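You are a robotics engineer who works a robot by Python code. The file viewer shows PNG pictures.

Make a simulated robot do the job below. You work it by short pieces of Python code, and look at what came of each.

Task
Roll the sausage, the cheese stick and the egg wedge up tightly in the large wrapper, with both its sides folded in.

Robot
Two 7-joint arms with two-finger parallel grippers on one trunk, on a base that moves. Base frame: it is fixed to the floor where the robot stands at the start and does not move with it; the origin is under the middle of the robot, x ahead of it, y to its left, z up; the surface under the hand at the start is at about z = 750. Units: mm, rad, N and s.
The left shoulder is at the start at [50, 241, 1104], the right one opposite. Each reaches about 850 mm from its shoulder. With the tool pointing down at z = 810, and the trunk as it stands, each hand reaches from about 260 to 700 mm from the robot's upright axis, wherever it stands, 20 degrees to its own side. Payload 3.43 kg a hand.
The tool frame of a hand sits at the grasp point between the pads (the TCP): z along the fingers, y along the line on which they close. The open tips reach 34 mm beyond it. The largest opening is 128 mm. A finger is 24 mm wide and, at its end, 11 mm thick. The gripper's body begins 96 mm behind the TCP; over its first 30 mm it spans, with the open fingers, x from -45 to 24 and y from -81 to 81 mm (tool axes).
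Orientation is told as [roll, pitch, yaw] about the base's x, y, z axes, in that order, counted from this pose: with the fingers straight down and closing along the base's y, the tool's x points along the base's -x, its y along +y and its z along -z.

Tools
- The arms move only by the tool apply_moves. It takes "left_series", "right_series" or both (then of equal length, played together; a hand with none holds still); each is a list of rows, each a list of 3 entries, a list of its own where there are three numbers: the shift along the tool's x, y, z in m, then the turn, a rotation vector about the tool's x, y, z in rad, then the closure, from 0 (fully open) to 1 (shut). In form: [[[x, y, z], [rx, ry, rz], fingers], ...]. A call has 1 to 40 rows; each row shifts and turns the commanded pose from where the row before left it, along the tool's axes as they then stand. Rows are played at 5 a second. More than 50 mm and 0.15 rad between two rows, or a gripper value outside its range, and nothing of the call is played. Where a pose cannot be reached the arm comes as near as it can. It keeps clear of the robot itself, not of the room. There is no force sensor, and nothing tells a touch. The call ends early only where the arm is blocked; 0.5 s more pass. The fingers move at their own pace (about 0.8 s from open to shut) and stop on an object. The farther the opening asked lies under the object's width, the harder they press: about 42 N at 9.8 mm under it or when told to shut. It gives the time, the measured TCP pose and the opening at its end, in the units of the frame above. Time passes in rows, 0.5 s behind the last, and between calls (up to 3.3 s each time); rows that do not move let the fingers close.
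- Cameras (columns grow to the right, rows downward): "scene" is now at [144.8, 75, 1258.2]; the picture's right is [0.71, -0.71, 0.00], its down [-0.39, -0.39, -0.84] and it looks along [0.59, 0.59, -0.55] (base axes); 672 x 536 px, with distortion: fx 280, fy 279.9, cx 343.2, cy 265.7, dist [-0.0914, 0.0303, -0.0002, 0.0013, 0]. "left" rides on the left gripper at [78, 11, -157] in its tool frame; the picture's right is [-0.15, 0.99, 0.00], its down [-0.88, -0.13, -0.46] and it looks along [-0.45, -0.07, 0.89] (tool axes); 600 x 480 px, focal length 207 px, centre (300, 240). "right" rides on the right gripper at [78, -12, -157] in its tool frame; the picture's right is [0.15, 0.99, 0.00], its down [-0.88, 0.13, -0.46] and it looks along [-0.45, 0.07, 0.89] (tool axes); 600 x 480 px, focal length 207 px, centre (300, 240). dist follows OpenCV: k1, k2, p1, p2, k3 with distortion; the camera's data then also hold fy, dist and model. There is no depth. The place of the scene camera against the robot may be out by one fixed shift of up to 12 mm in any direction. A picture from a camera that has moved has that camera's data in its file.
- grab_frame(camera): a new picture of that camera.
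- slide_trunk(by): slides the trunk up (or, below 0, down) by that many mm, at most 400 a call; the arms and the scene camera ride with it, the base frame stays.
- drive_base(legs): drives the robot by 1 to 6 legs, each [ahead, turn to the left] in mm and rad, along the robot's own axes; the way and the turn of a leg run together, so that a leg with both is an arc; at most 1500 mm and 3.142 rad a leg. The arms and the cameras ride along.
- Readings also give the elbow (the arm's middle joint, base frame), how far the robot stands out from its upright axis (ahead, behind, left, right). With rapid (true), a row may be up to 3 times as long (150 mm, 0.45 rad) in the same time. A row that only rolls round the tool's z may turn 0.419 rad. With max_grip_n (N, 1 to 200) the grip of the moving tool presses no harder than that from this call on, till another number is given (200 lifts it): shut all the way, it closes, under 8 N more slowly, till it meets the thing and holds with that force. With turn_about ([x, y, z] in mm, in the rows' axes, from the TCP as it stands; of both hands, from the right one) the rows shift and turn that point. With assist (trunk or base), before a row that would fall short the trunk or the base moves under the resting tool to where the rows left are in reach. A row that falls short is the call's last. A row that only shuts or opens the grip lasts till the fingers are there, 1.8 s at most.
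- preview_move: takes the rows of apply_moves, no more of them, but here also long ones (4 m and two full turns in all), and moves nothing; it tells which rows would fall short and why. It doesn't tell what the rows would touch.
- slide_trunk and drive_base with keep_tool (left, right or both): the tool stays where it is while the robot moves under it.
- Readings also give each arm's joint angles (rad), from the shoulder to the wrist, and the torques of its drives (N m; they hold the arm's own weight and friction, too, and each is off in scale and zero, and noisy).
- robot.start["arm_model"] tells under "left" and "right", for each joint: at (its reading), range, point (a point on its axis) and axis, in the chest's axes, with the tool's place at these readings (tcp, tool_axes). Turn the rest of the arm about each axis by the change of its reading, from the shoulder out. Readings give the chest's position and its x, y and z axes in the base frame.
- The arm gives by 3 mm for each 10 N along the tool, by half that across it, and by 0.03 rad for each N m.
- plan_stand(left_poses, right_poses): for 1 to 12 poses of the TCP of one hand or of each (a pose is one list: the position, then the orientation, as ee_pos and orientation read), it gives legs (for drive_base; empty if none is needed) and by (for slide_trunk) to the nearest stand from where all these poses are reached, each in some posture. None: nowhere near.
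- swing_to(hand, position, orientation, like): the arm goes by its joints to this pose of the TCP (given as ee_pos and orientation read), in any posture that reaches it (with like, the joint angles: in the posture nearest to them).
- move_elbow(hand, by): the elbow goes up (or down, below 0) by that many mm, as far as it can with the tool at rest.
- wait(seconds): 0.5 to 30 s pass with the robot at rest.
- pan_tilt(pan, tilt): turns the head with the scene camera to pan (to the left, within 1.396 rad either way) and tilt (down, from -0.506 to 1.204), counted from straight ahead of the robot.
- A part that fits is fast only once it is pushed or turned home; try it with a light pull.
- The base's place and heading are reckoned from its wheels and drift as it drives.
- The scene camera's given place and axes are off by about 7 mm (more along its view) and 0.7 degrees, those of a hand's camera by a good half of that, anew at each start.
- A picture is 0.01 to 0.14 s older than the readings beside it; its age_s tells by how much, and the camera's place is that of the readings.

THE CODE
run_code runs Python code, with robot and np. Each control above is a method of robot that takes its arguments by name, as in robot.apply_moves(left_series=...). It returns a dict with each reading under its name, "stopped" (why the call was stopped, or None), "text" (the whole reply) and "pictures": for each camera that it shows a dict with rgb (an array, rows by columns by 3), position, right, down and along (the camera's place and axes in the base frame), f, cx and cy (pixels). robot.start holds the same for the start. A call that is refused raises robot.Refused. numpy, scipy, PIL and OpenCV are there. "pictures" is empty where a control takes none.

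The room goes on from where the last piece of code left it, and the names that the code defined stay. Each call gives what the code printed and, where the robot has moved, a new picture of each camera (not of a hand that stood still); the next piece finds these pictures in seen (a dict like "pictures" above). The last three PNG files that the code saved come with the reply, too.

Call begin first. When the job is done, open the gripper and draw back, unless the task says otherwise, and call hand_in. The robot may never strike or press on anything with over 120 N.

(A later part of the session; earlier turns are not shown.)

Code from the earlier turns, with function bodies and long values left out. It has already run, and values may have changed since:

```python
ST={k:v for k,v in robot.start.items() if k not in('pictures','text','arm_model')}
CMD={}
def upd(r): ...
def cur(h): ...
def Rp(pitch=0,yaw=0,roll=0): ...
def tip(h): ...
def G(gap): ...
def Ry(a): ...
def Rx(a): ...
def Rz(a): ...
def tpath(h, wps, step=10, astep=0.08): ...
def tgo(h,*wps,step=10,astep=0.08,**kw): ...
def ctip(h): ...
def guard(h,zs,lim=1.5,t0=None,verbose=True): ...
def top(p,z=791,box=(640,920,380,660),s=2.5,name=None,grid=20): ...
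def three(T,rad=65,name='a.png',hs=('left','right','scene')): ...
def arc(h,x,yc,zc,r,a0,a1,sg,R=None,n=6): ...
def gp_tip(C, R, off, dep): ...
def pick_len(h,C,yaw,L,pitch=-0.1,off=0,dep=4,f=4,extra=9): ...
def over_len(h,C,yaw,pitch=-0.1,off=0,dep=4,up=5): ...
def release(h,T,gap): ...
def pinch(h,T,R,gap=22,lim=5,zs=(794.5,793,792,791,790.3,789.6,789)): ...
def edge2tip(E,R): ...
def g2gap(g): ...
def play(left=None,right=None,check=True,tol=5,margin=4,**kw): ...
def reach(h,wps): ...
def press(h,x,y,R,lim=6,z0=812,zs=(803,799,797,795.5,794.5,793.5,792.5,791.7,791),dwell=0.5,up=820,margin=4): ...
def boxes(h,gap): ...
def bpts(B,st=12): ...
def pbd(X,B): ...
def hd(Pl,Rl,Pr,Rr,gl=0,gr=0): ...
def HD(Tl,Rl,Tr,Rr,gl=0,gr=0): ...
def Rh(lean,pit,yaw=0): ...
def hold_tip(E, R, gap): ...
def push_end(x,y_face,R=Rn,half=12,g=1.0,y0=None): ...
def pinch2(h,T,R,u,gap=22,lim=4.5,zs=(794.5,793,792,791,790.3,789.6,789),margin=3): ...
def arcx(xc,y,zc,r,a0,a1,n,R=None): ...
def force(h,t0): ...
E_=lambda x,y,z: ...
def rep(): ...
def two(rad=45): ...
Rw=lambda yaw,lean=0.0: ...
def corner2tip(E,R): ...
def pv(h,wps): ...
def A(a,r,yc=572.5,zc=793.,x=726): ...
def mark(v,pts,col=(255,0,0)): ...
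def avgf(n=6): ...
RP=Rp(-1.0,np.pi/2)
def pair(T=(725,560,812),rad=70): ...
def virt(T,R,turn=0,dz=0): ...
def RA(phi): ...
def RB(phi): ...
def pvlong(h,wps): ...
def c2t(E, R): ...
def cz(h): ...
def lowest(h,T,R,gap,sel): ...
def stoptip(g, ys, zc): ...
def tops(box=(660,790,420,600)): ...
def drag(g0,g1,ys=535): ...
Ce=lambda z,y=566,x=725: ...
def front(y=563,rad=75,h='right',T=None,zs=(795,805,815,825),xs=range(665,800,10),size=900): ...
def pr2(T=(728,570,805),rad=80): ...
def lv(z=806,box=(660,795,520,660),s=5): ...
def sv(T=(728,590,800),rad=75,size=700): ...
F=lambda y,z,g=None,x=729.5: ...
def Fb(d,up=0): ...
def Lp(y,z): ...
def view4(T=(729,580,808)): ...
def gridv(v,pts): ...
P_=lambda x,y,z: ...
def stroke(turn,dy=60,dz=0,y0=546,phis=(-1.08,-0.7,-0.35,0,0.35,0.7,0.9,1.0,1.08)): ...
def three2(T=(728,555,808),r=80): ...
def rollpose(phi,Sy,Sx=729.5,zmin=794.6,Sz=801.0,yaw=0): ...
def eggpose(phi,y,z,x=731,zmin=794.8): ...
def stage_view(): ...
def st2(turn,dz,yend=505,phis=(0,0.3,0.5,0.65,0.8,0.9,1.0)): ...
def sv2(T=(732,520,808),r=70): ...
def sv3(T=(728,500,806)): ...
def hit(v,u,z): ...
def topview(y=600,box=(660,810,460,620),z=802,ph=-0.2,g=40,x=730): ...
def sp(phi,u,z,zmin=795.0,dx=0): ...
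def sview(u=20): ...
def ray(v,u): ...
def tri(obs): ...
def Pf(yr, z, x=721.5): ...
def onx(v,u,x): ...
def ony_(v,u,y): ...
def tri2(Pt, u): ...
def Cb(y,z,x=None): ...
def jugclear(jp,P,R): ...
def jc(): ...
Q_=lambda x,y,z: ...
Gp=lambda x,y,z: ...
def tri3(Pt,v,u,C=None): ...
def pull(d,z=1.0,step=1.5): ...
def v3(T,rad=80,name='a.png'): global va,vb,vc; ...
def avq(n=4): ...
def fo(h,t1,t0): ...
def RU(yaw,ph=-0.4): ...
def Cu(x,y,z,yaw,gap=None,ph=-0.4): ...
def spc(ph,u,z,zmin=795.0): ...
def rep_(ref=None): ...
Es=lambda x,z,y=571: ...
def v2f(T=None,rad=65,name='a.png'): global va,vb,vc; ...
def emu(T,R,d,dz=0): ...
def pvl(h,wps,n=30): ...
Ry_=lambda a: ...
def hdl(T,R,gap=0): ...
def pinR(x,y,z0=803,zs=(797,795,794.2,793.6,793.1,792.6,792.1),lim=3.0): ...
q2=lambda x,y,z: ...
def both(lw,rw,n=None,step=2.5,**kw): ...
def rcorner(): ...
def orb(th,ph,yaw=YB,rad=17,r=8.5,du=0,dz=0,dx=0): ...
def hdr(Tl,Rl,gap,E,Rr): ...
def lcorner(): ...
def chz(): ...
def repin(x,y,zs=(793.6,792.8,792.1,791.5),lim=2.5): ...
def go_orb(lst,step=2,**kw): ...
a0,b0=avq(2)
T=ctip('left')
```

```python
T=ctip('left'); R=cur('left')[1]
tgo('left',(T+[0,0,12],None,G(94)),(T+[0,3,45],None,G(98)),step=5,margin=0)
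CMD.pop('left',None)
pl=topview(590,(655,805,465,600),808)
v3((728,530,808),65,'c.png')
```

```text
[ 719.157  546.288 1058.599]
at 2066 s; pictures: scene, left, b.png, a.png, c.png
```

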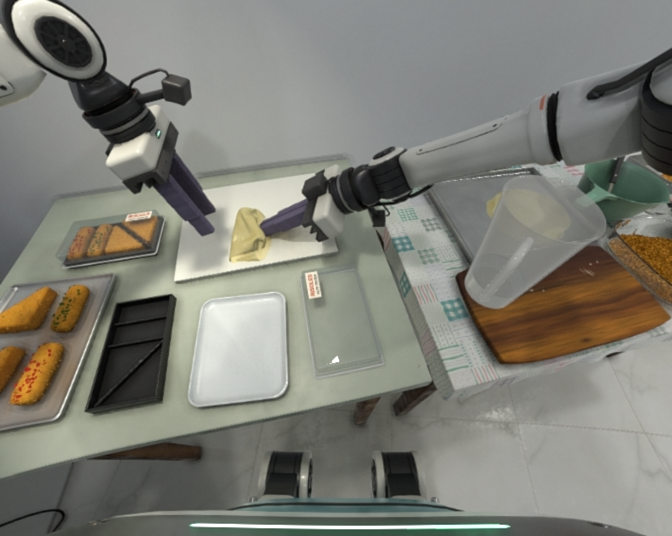

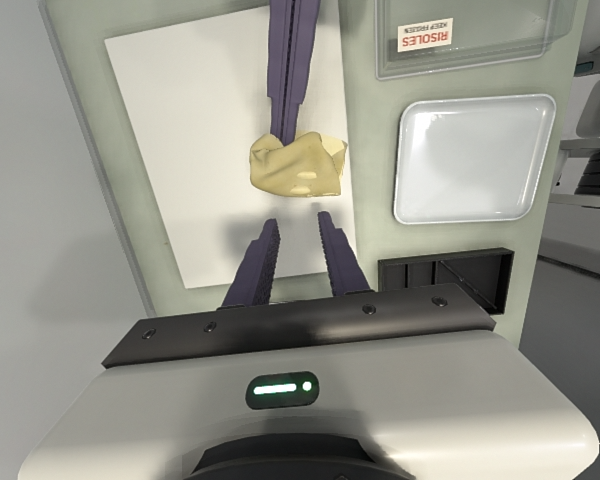

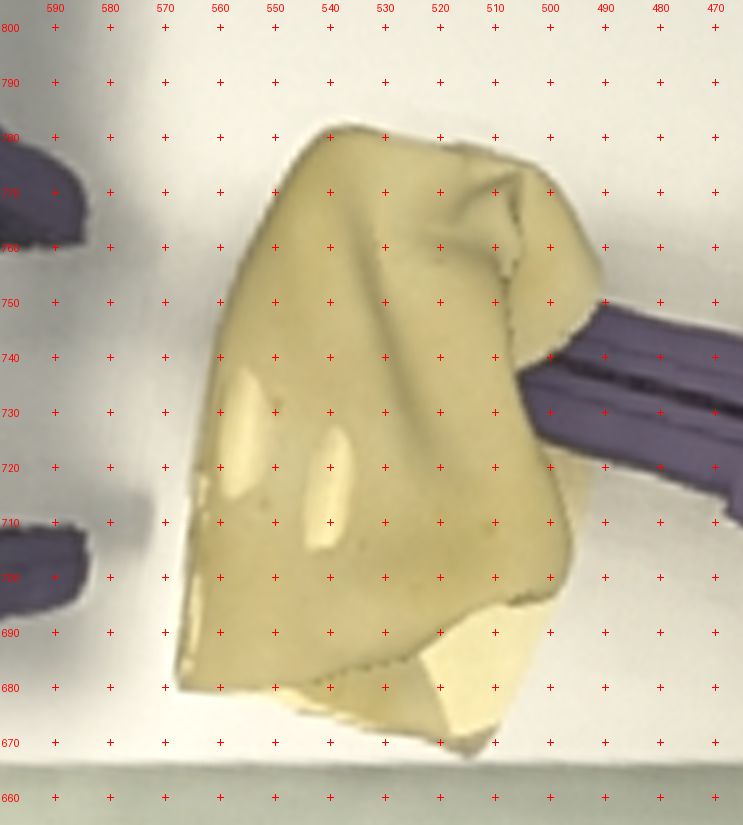

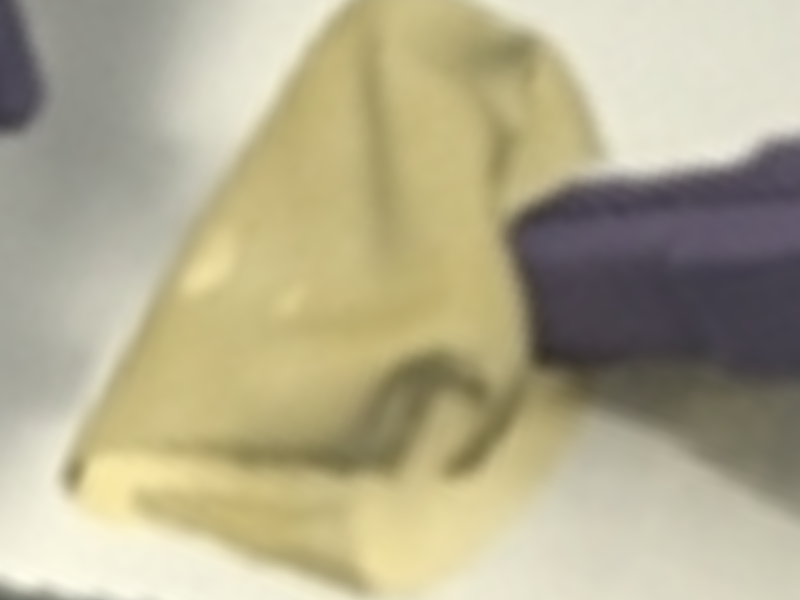

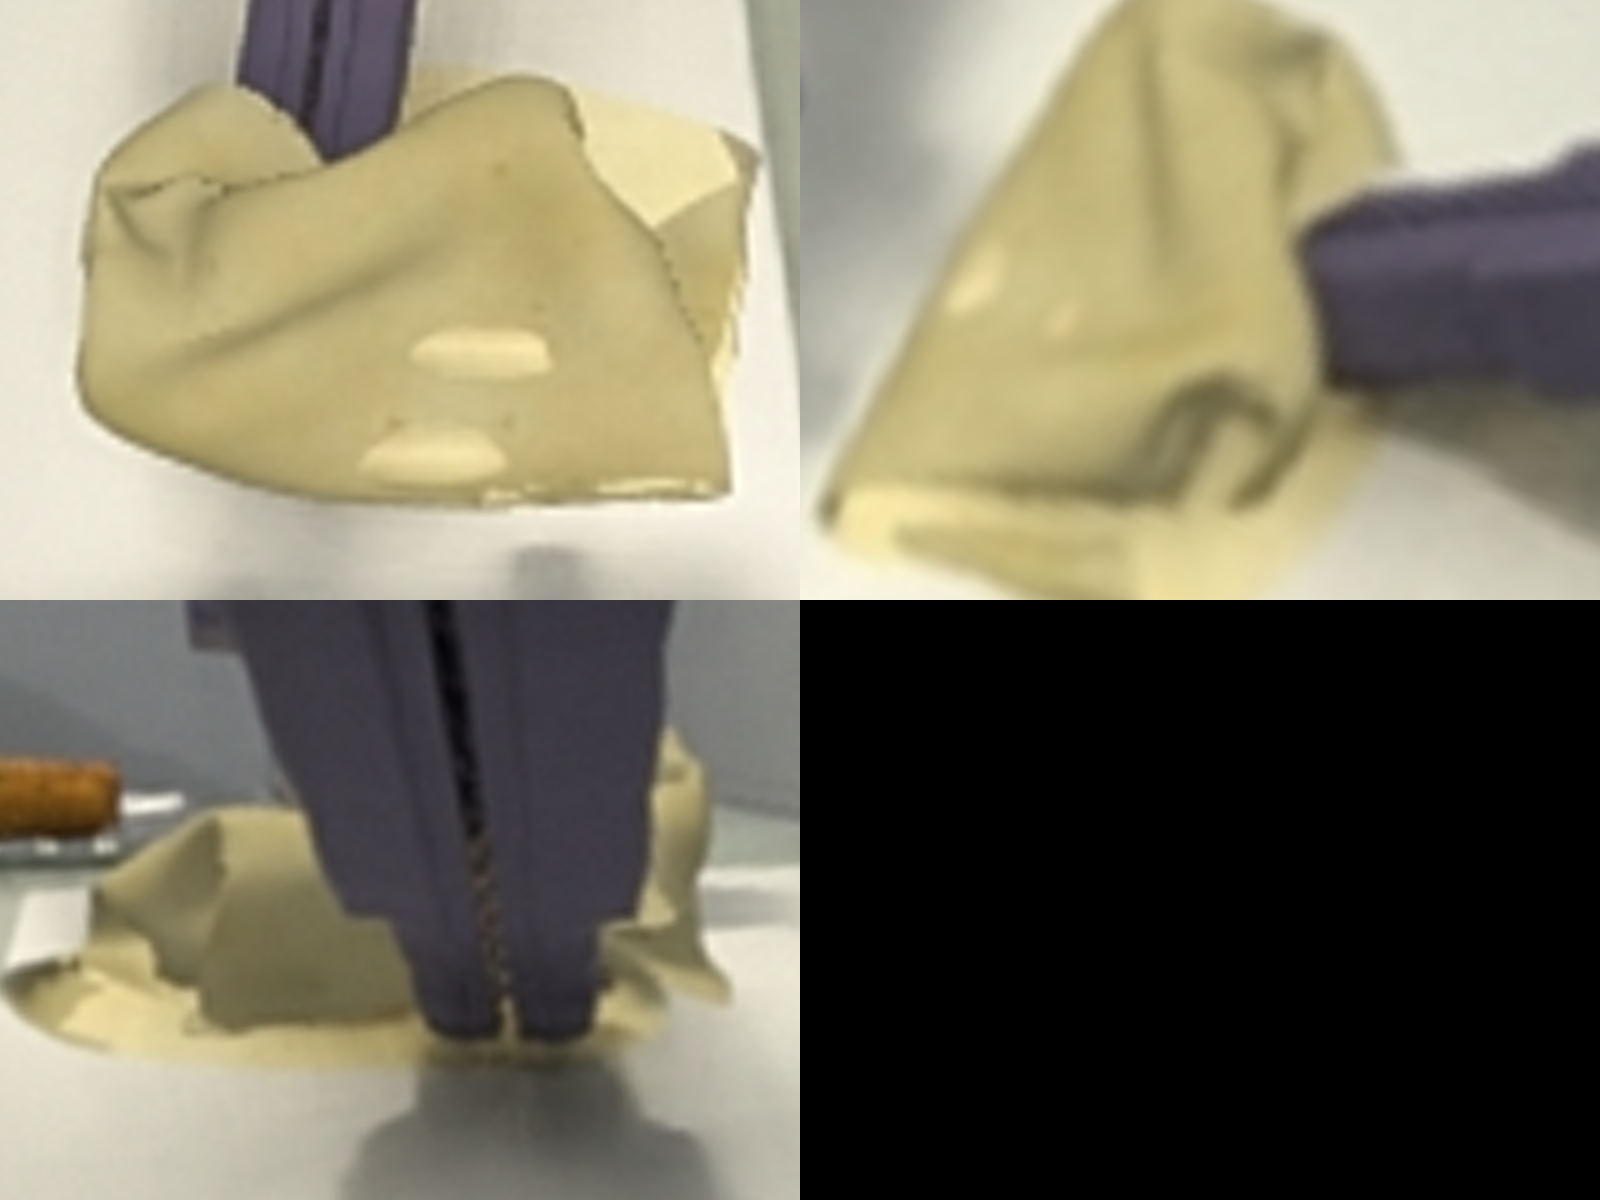

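```python
for yr in (0.1,0.0,-0.1):
    R=Rz(yr)@RP
    print(yr,pvl('right',[q2(735,495,800),(corner2tip((750,503,800),R),R),(corner2tip((750,506,792),R),R)],6)[:120])
def RT(yaw,lean=0): return Rz(yaw)@Rx(lean)@Rp(0,0)
for yr in (0.05,-0.1):
    Rr=Rz(yr)@RP
    for nm,Rl,gap in (('RB-0.15',Rz(-0.12)@RB(-0.15),0),('RB-0.35',Rz(-0.12)@RB(-0.35),0),('RT0',RT(-0.12,0),0),('RT-0.15',RT(-0.12,-0.15),0)):
        print(yr,nm,[[float(hdr((x,y,796),Rl,gap,(750,506,793),Rr)) for y in (484,500,515,530)] for x in (705,715,722)])
```

```text
0.1 8 rows: right hand would fall short: row 6 (row 6: joint 5 at its end (1 is at the shoulder); short by 3.0 mm and 0.035 
0.0 7 rows: every row is in reach
-0.1 7 rows: every row is in reach
0.05 RB-0.15 [[1.9, 7.3, 9.7, 16.9], [-4.1, -2.7, 4.4, 8.7], [-9.0, -7.5, -1.0, 5.6]]
0.05 RB-0.35 [[5.4, 7.3, 12.8, 18.3], [-4.6, -2.7, 5.9, 11.9], [-8.7, -3.9, 2.8, 6.4]]
0.05 RT0 [[-3.9, 5.6, 13.7, 18.1], [-3.9, 0.4, 4.1, 11.5], [-8.1, -3.9, -2.8, 4.8]]
0.05 RT-0.15 [[8.0, 11.5, 14.1, 20.6], [-2.0, 2.3, 4.1, 12.1], [-6.5, -4.6, 0.1, 5.2]]
-0.1 RB-0.15 [[-1.4, 6.1, 7.9, 17.6], [-5.6, -3.8, 1.9, 8.9], [-6.8, -7.9, -1.5, 5.9]]
-0.1 RB-0.35 [[1.9, 6.1, 10.1, 19.1], [-5.8, -3.8, 5.6, 11.8], [-7.5, -5.8, 2.0, 7.5]]
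-0.1 RT0 [[-3.9, 5.0, 9.6, 15.8], [-6.5, -1.7, 3.0, 8.6], [-10.7, -5.6, -4.0, 5.1]]
-0.1 RT-0.15 [[3.2, 6.6, 12.9, 18.0], [-6.3, 1.2, 3.0, 12.5], [-7.6, -5.7, -2.3, 6.4]]
at 2066 s; pictures: scene
```

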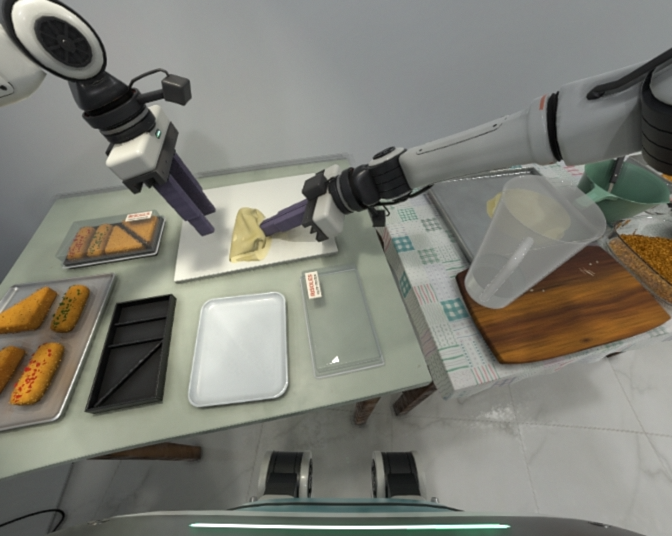

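```python
CMD.pop('right',None)
tgo('right',q2(735,497,797),q2(735,492,806),step=3)
R2=Rz(-0.03)@RP
tgo('right',q2(744,495,807),q2(750,501,805),q2(749,504,798),step=3)
print(rcorner(),jc())
repin(749,504,zs=(795,793.8,793,792.3,791.6,791),lim=3.5)
v3((735,520,805),60,'a.png')
```

```text
[749.2 505.4 796.6] ((37, 118), array([ 476.,  216., 1075.]), array([743., 284., 955.]))
pin 793 [749.5 504.3 793.4] [ 1.04  1.57 -5.88]
at 2074 s; pictures: scene, right, a.png
```

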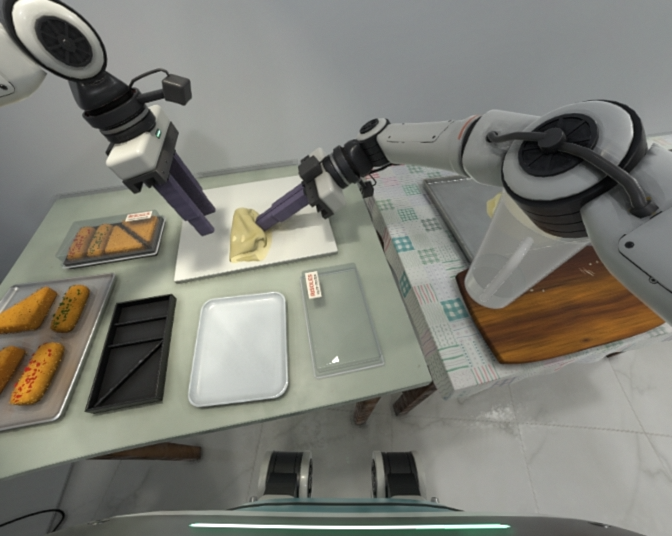

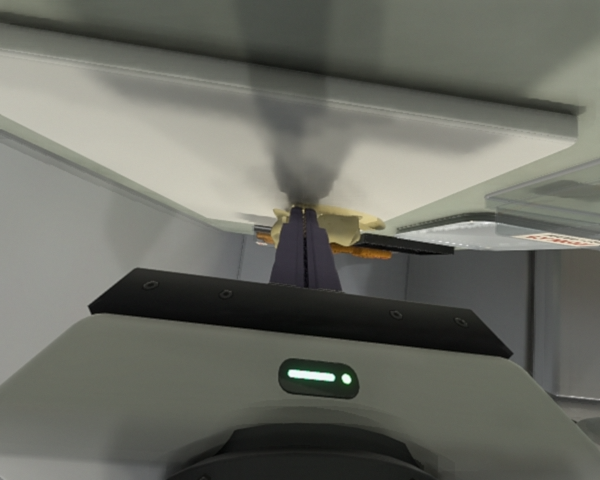

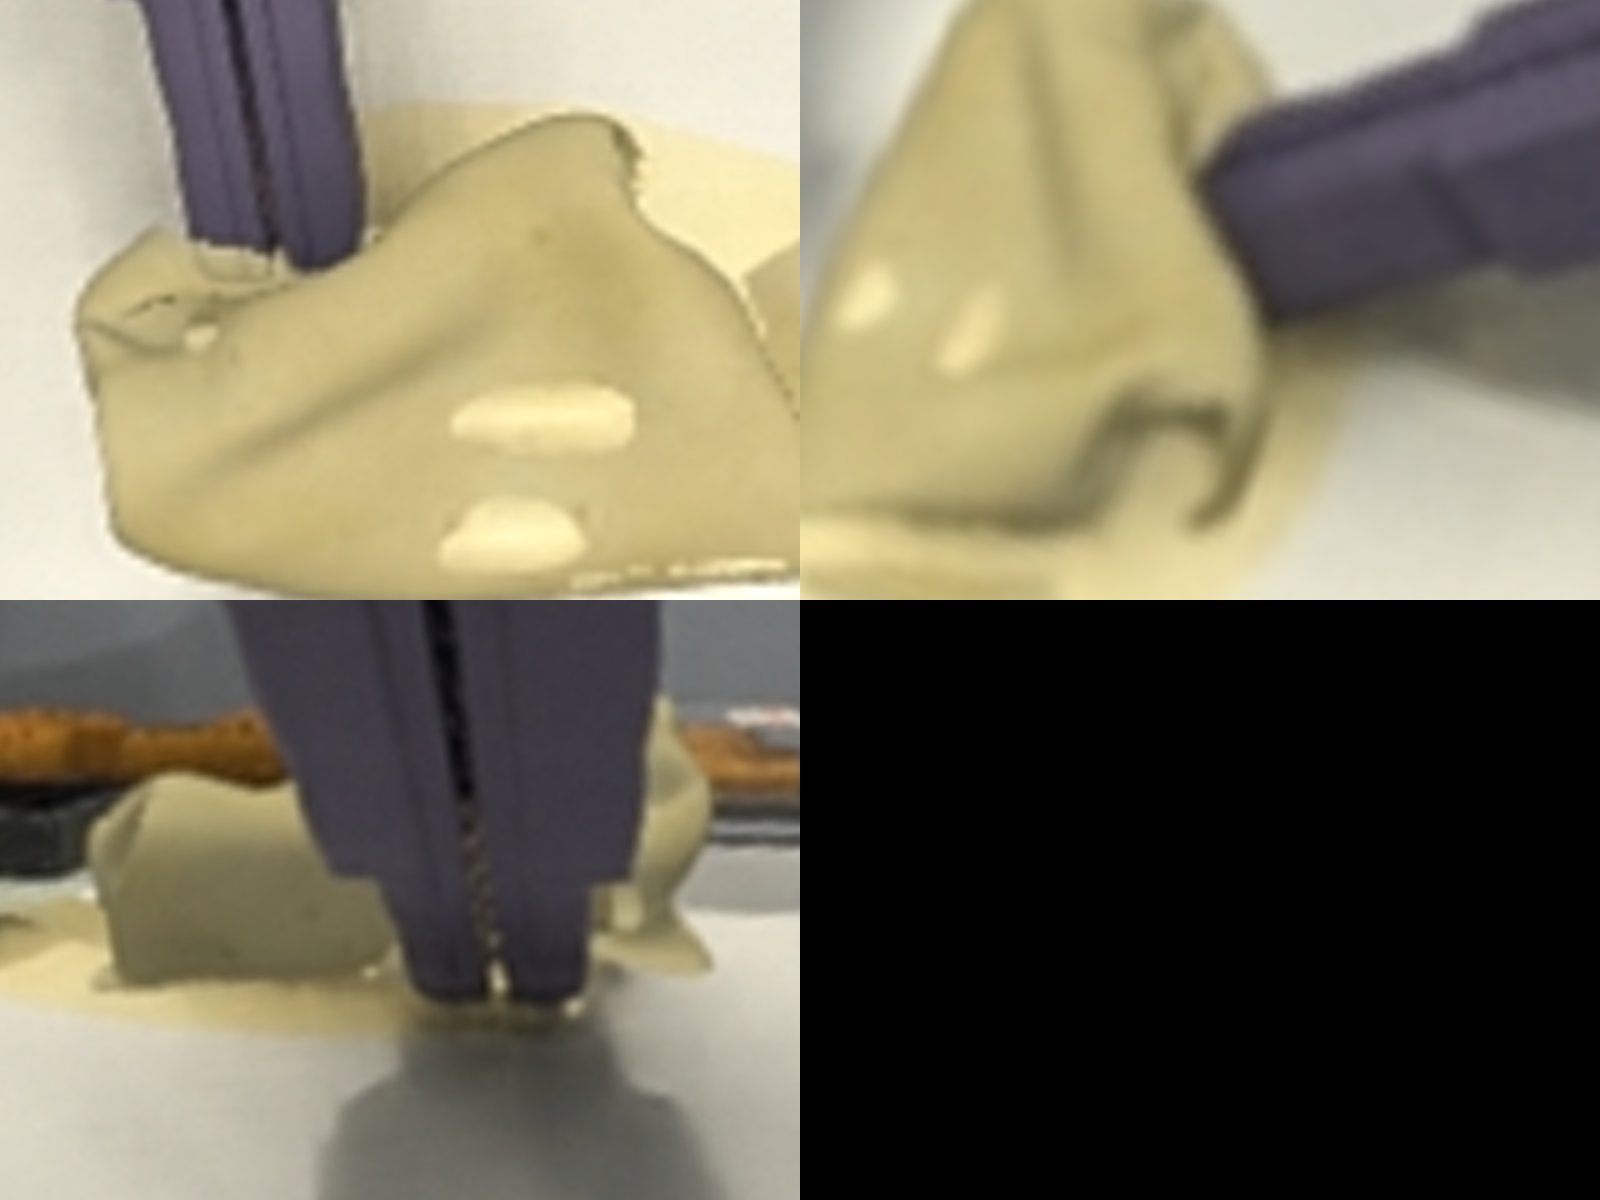

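```python
CMD.pop('left',None)
Rl=Rz(-0.12)@RB(-0.25)
Lc=lambda x,y,z:(c2t([x,y,z],Rl),Rl,1.0)
print([hdl(Lc(x,y,z)[0],Rl) for x,y,z in ((702,494,850),(702,494,820),(702,494,796),(704,510,796),(710,522,796),(718,535,796))])
tgo('left',Lc(705,540,855),Lc(701,496,850),step=12,max_grip_n=200)
tgo('left',Lc(701,494,815),Lc(702,493,796),step=6,margin=1.5); upd(robot.wait(seconds=0.5)); print(lcorner())
v3((725,520,805),60,'a.png')
```

```text
[np.float64(14.3), np.float64(5.8), np.float64(4.0), np.float64(8.0), np.float64(4.2), np.float64(9.1)]
[700.8 492.  797.6]
at 2080 s; pictures: scene, left, a.png
```

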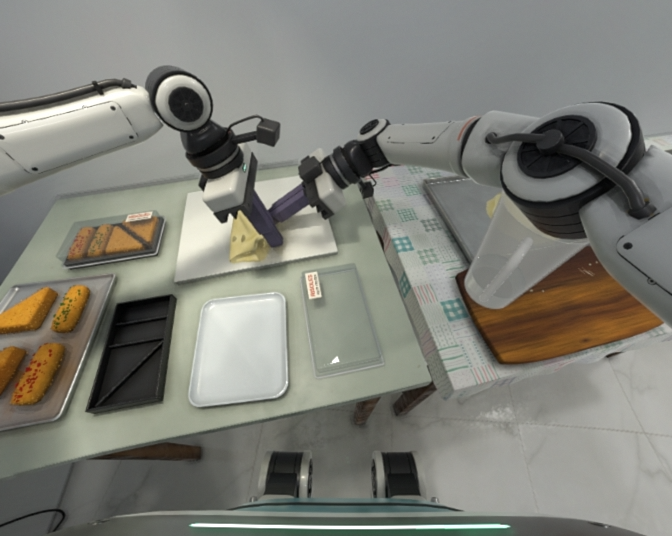

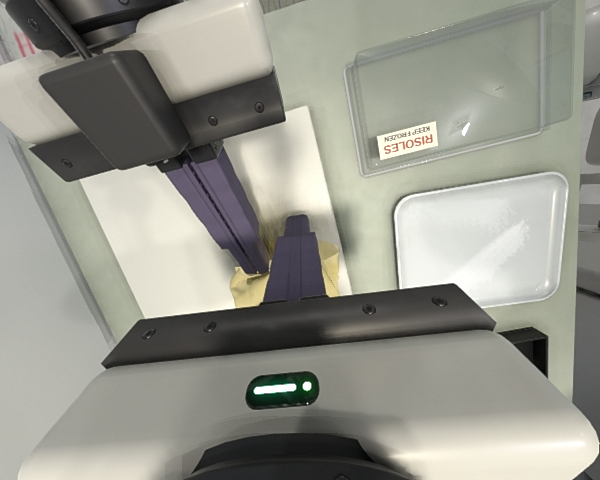

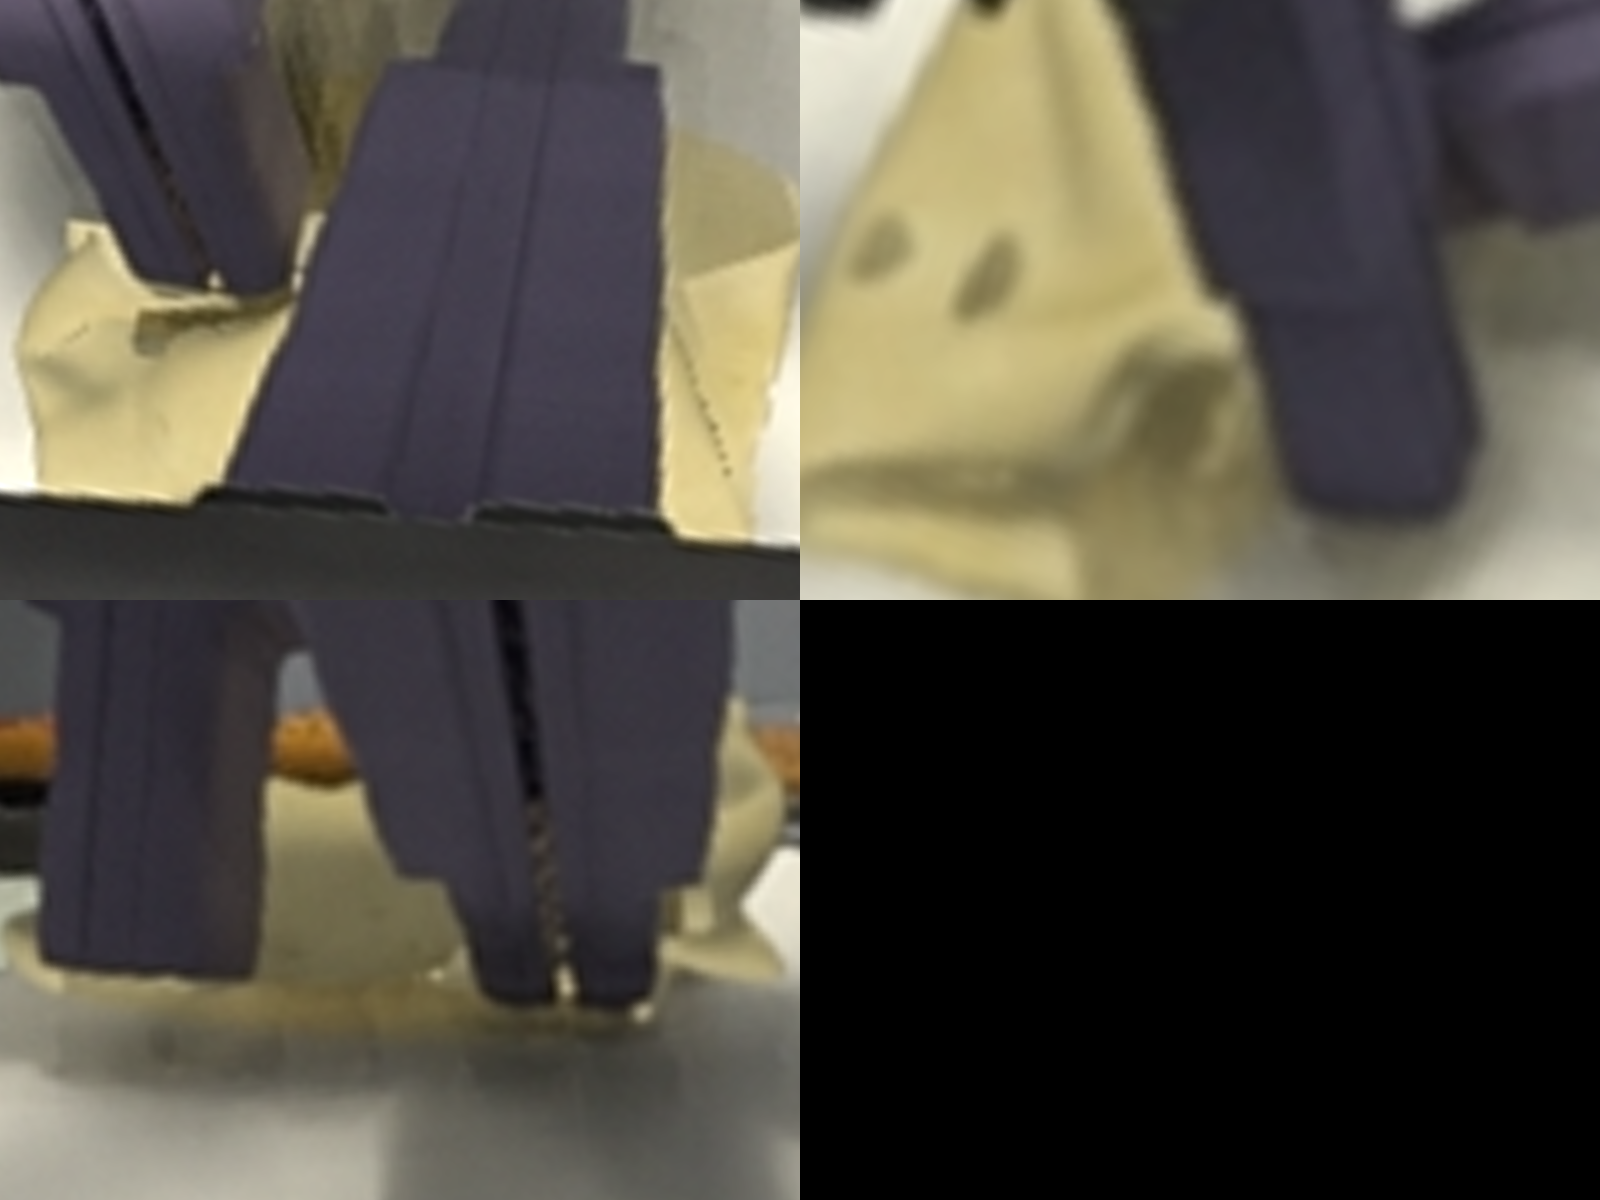

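```python
a0,b0=avq(2)
tgo('left',Lc(704,502,795.5),Lc(706,510,795),step=2.5,margin=1.5); a1,b1=avq(1); print(lcorner(),fo('right',b1,b0))
v3((725,525,805),60,'a.png')
tgo('left',Lc(711,521,795),step=2.5,margin=1.5); a1,b1=avq(1); print(lcorner(),fo('right',b1,b0))
v3((725,530,805),60,'b.png')
```

```text
[704.4 508.6 797.1] [-0.06  0.17 -0.22]
[709.4 521.1 796.7] [-0.18 -0.35 -0.01]
at 2085 s; pictures: scene, left, a.png, b.png
```

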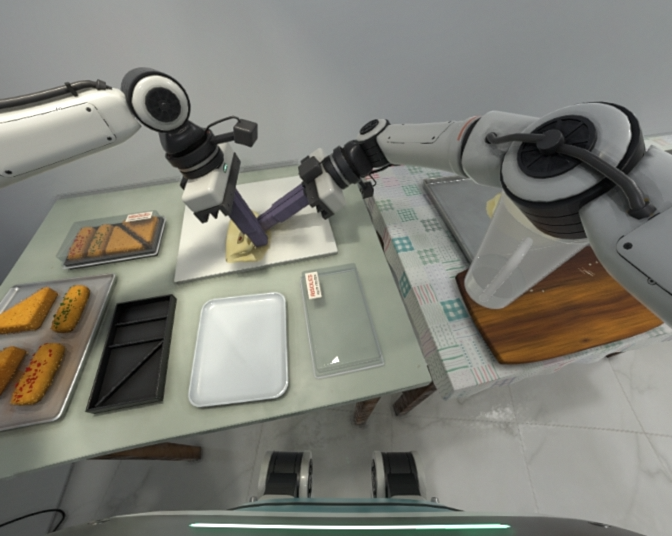

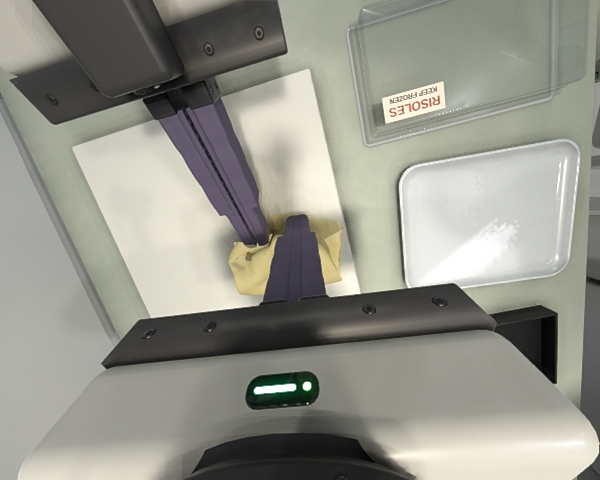

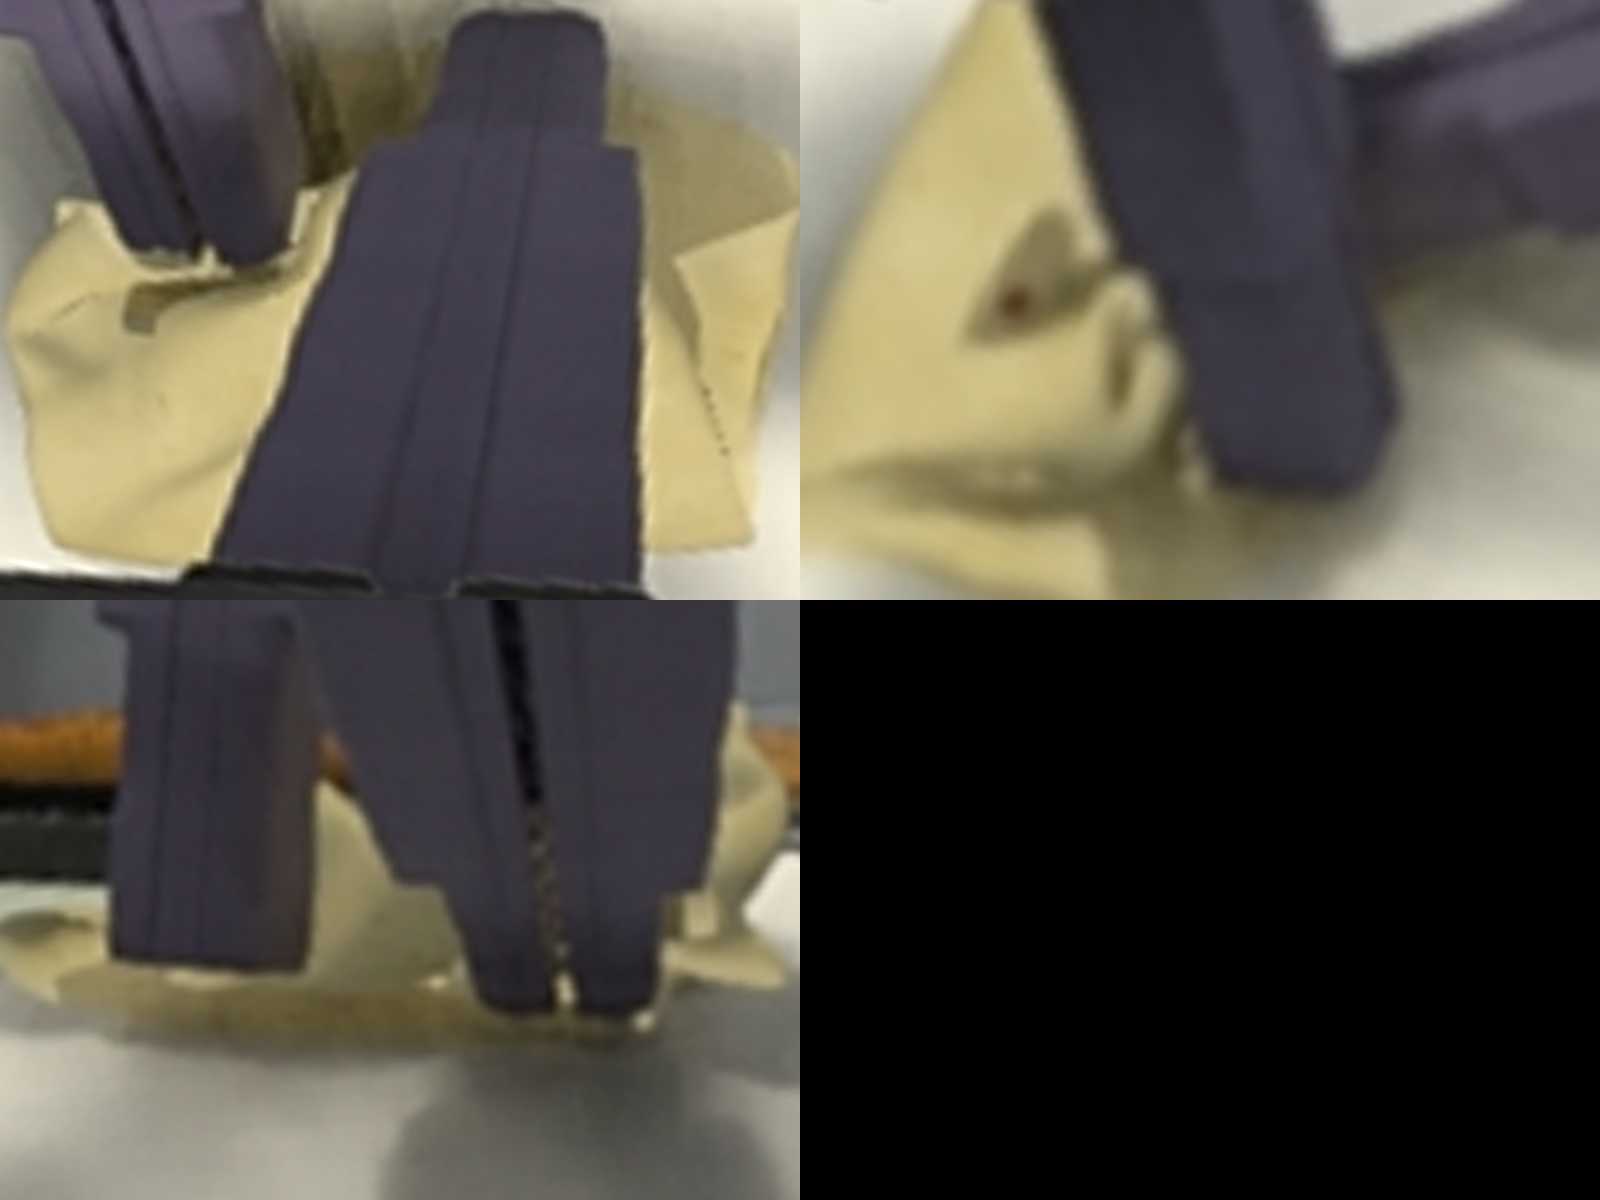

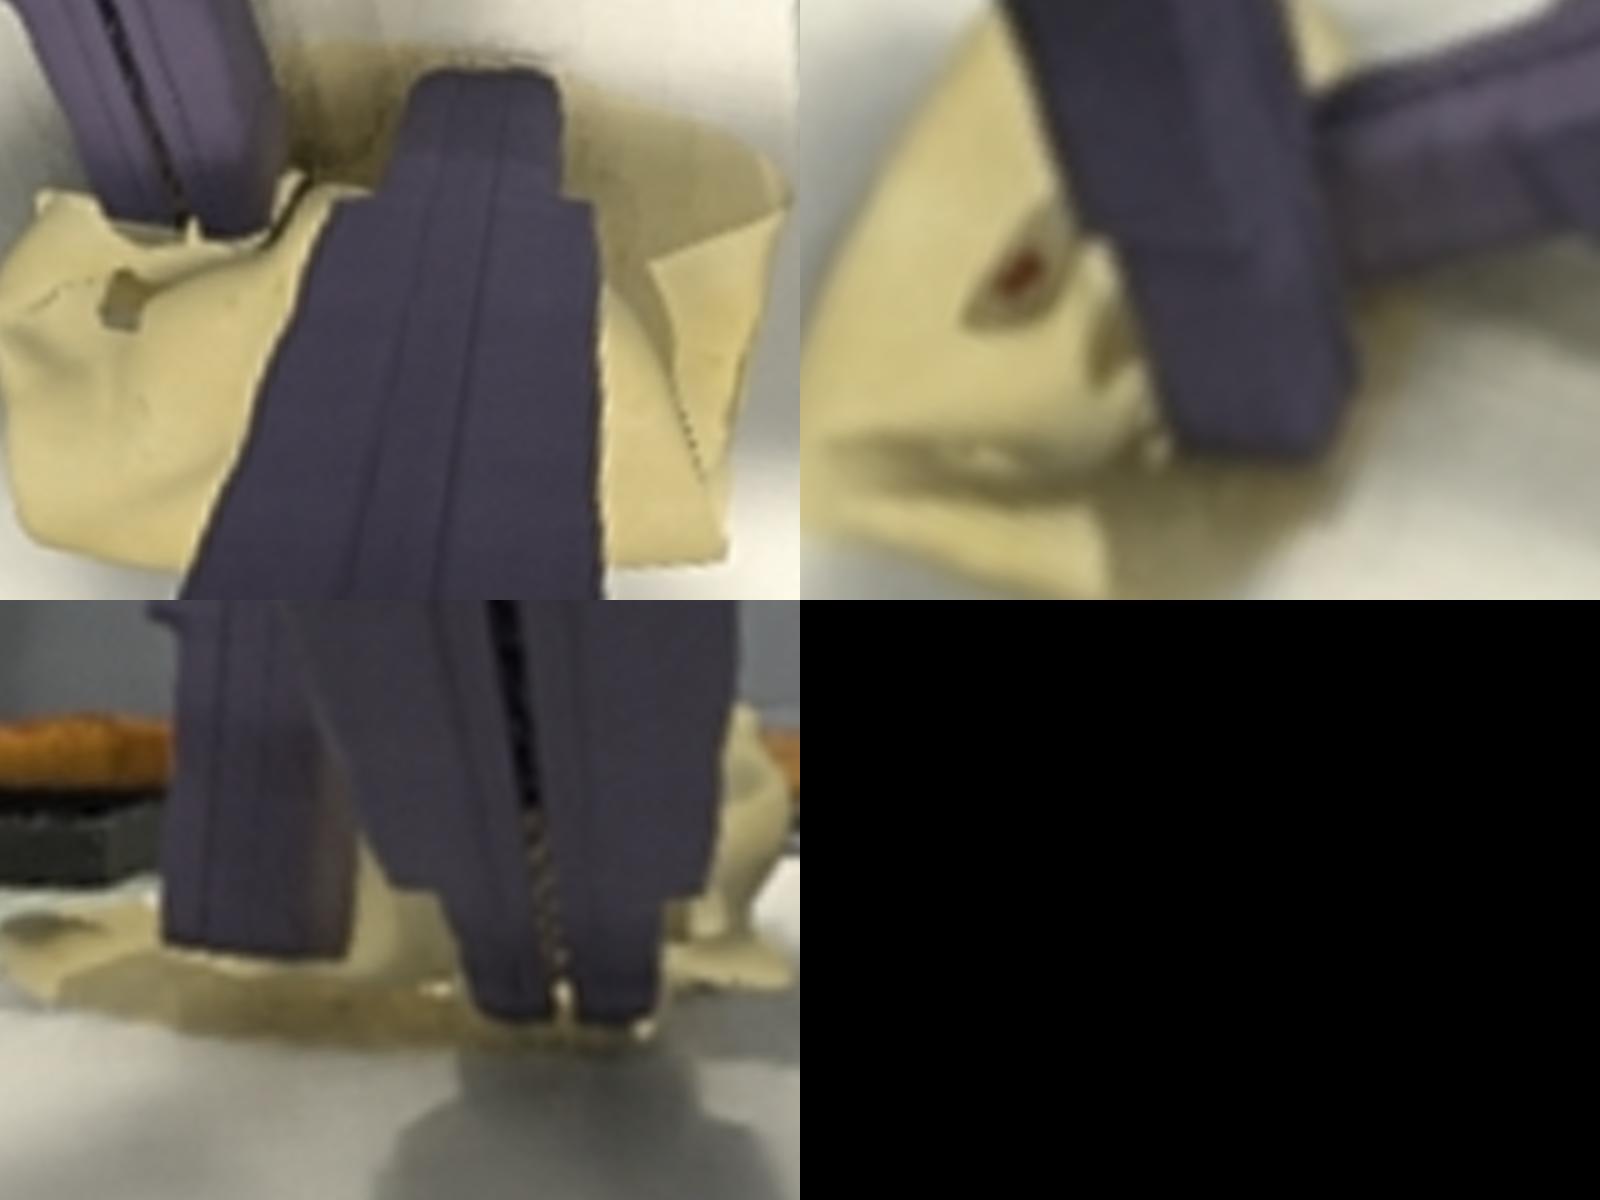

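```python
Rl=Rz(-0.12)@RB(-0.18)
tgo('left',Lc(718,527,795),step=2,margin=1.5); a1,b1=avq(1); print(lcorner(),fo('right',b1,b0))
Rl=Rz(-0.12)@RB(-0.1)
print(hdl(Lc(724,535,795)[0],Rl))
tgo('left',Lc(723,535,795),step=2,margin=1.5); a1,b1=avq(2); print(lcorner(),fo('right',b1,b0))
v3((728,540,805),65,'a.png')
```

```text
[715.1 526.6 796.6] [-0.85 -0.74  0.78]
2.7
[722.9 533.  797. ] [-1.01 -0.93  0.41]
at 2089 s; pictures: scene, left, a.png
```

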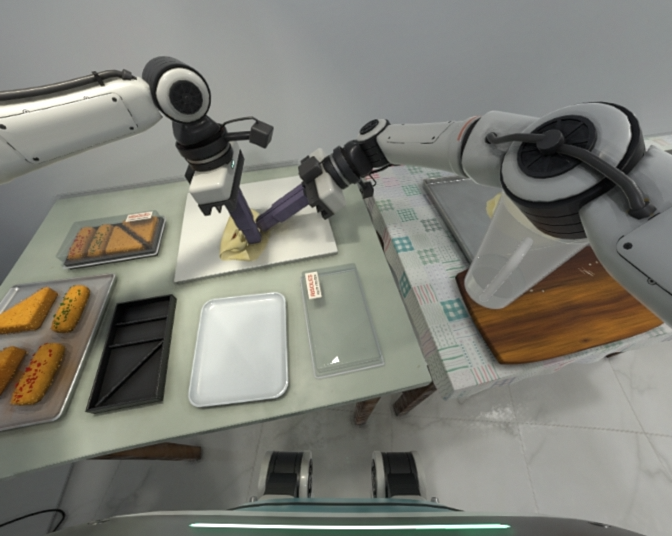

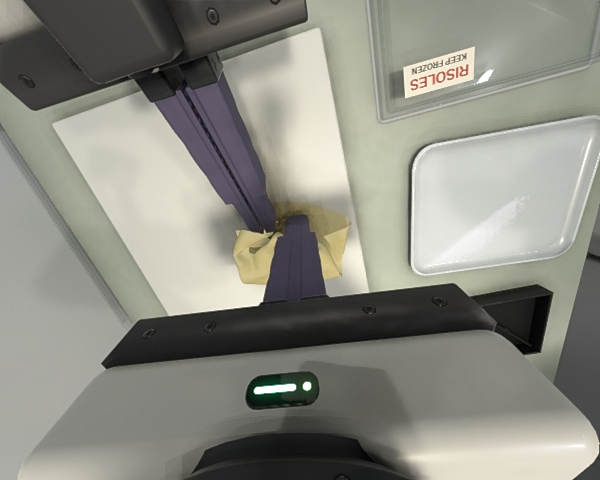

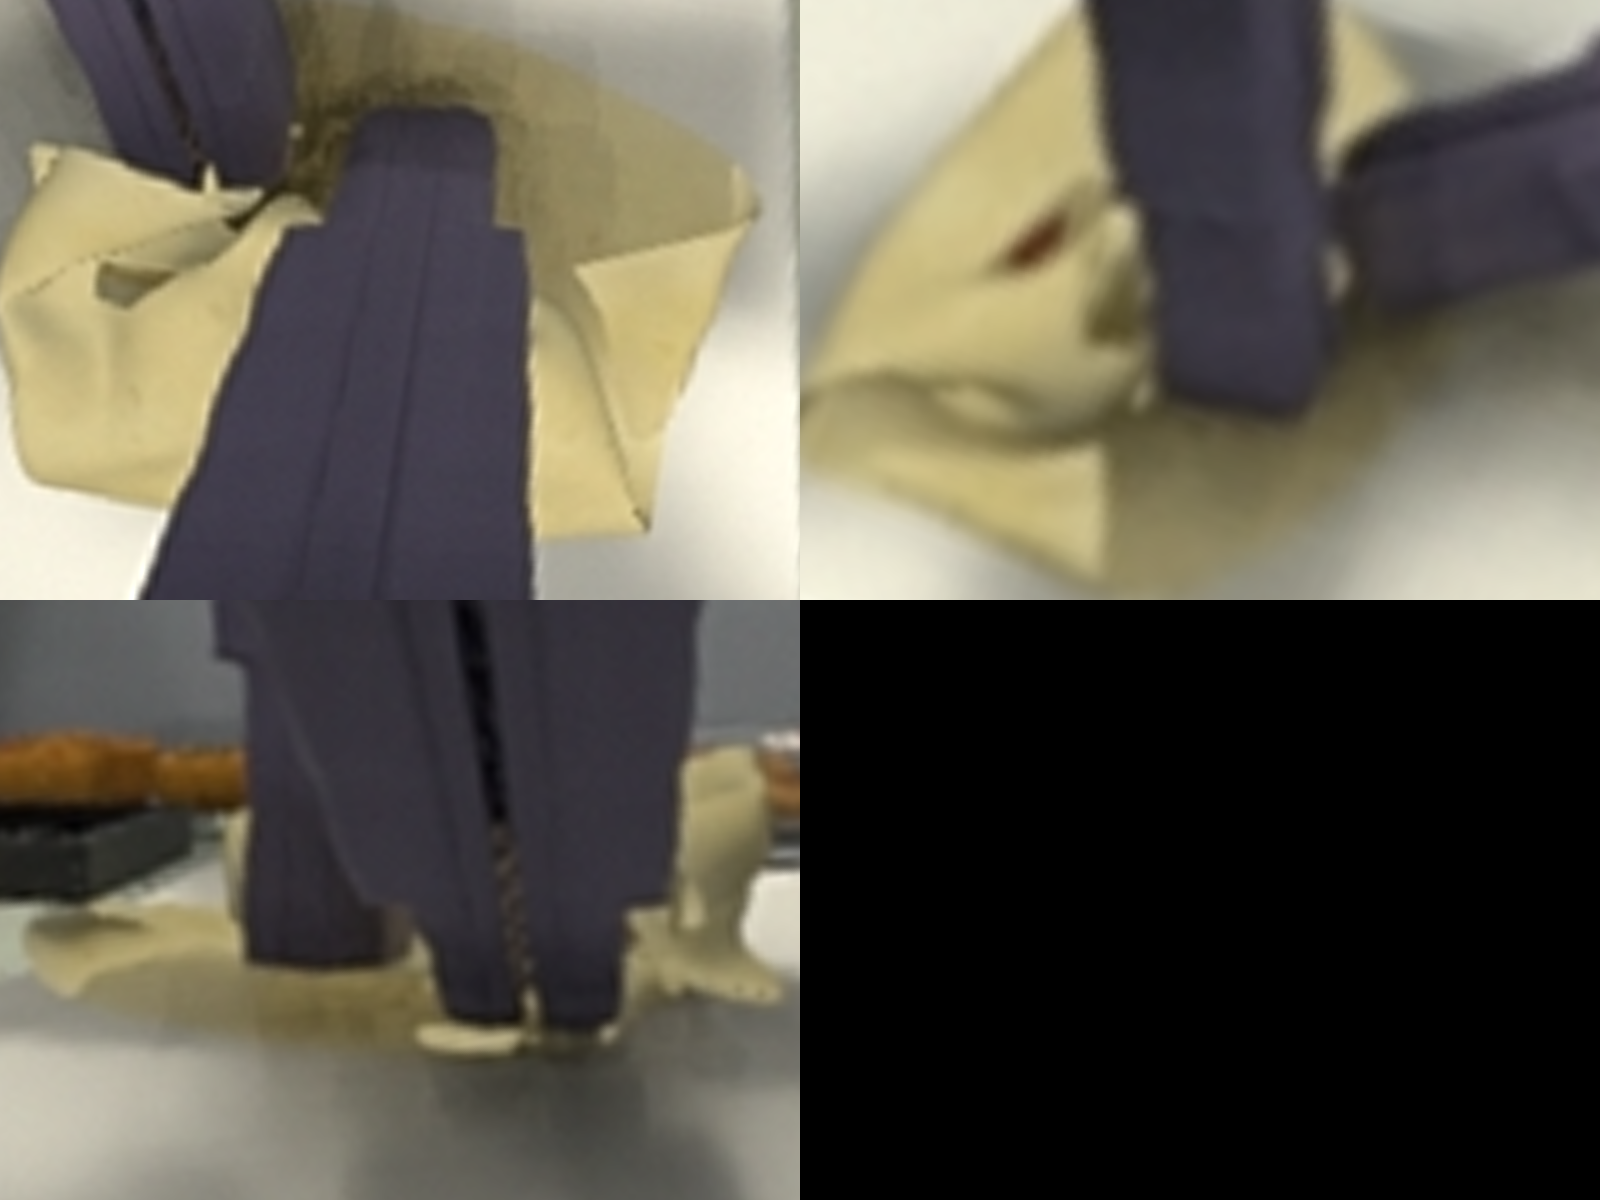

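```python
tgo('left',Lc(720,529,797),Lc(717,525,812),Lc(716,528,845),step=4,margin=1.0)
CMD.pop('left',None)
pl=topview(590,(660,810,465,600),808)
v3((735,535,808),65,'c.png')
```

```text
[ 718.05   548.31  1059.015]
at 2094 s; pictures: scene, left, b.png, a.png, c.png
```

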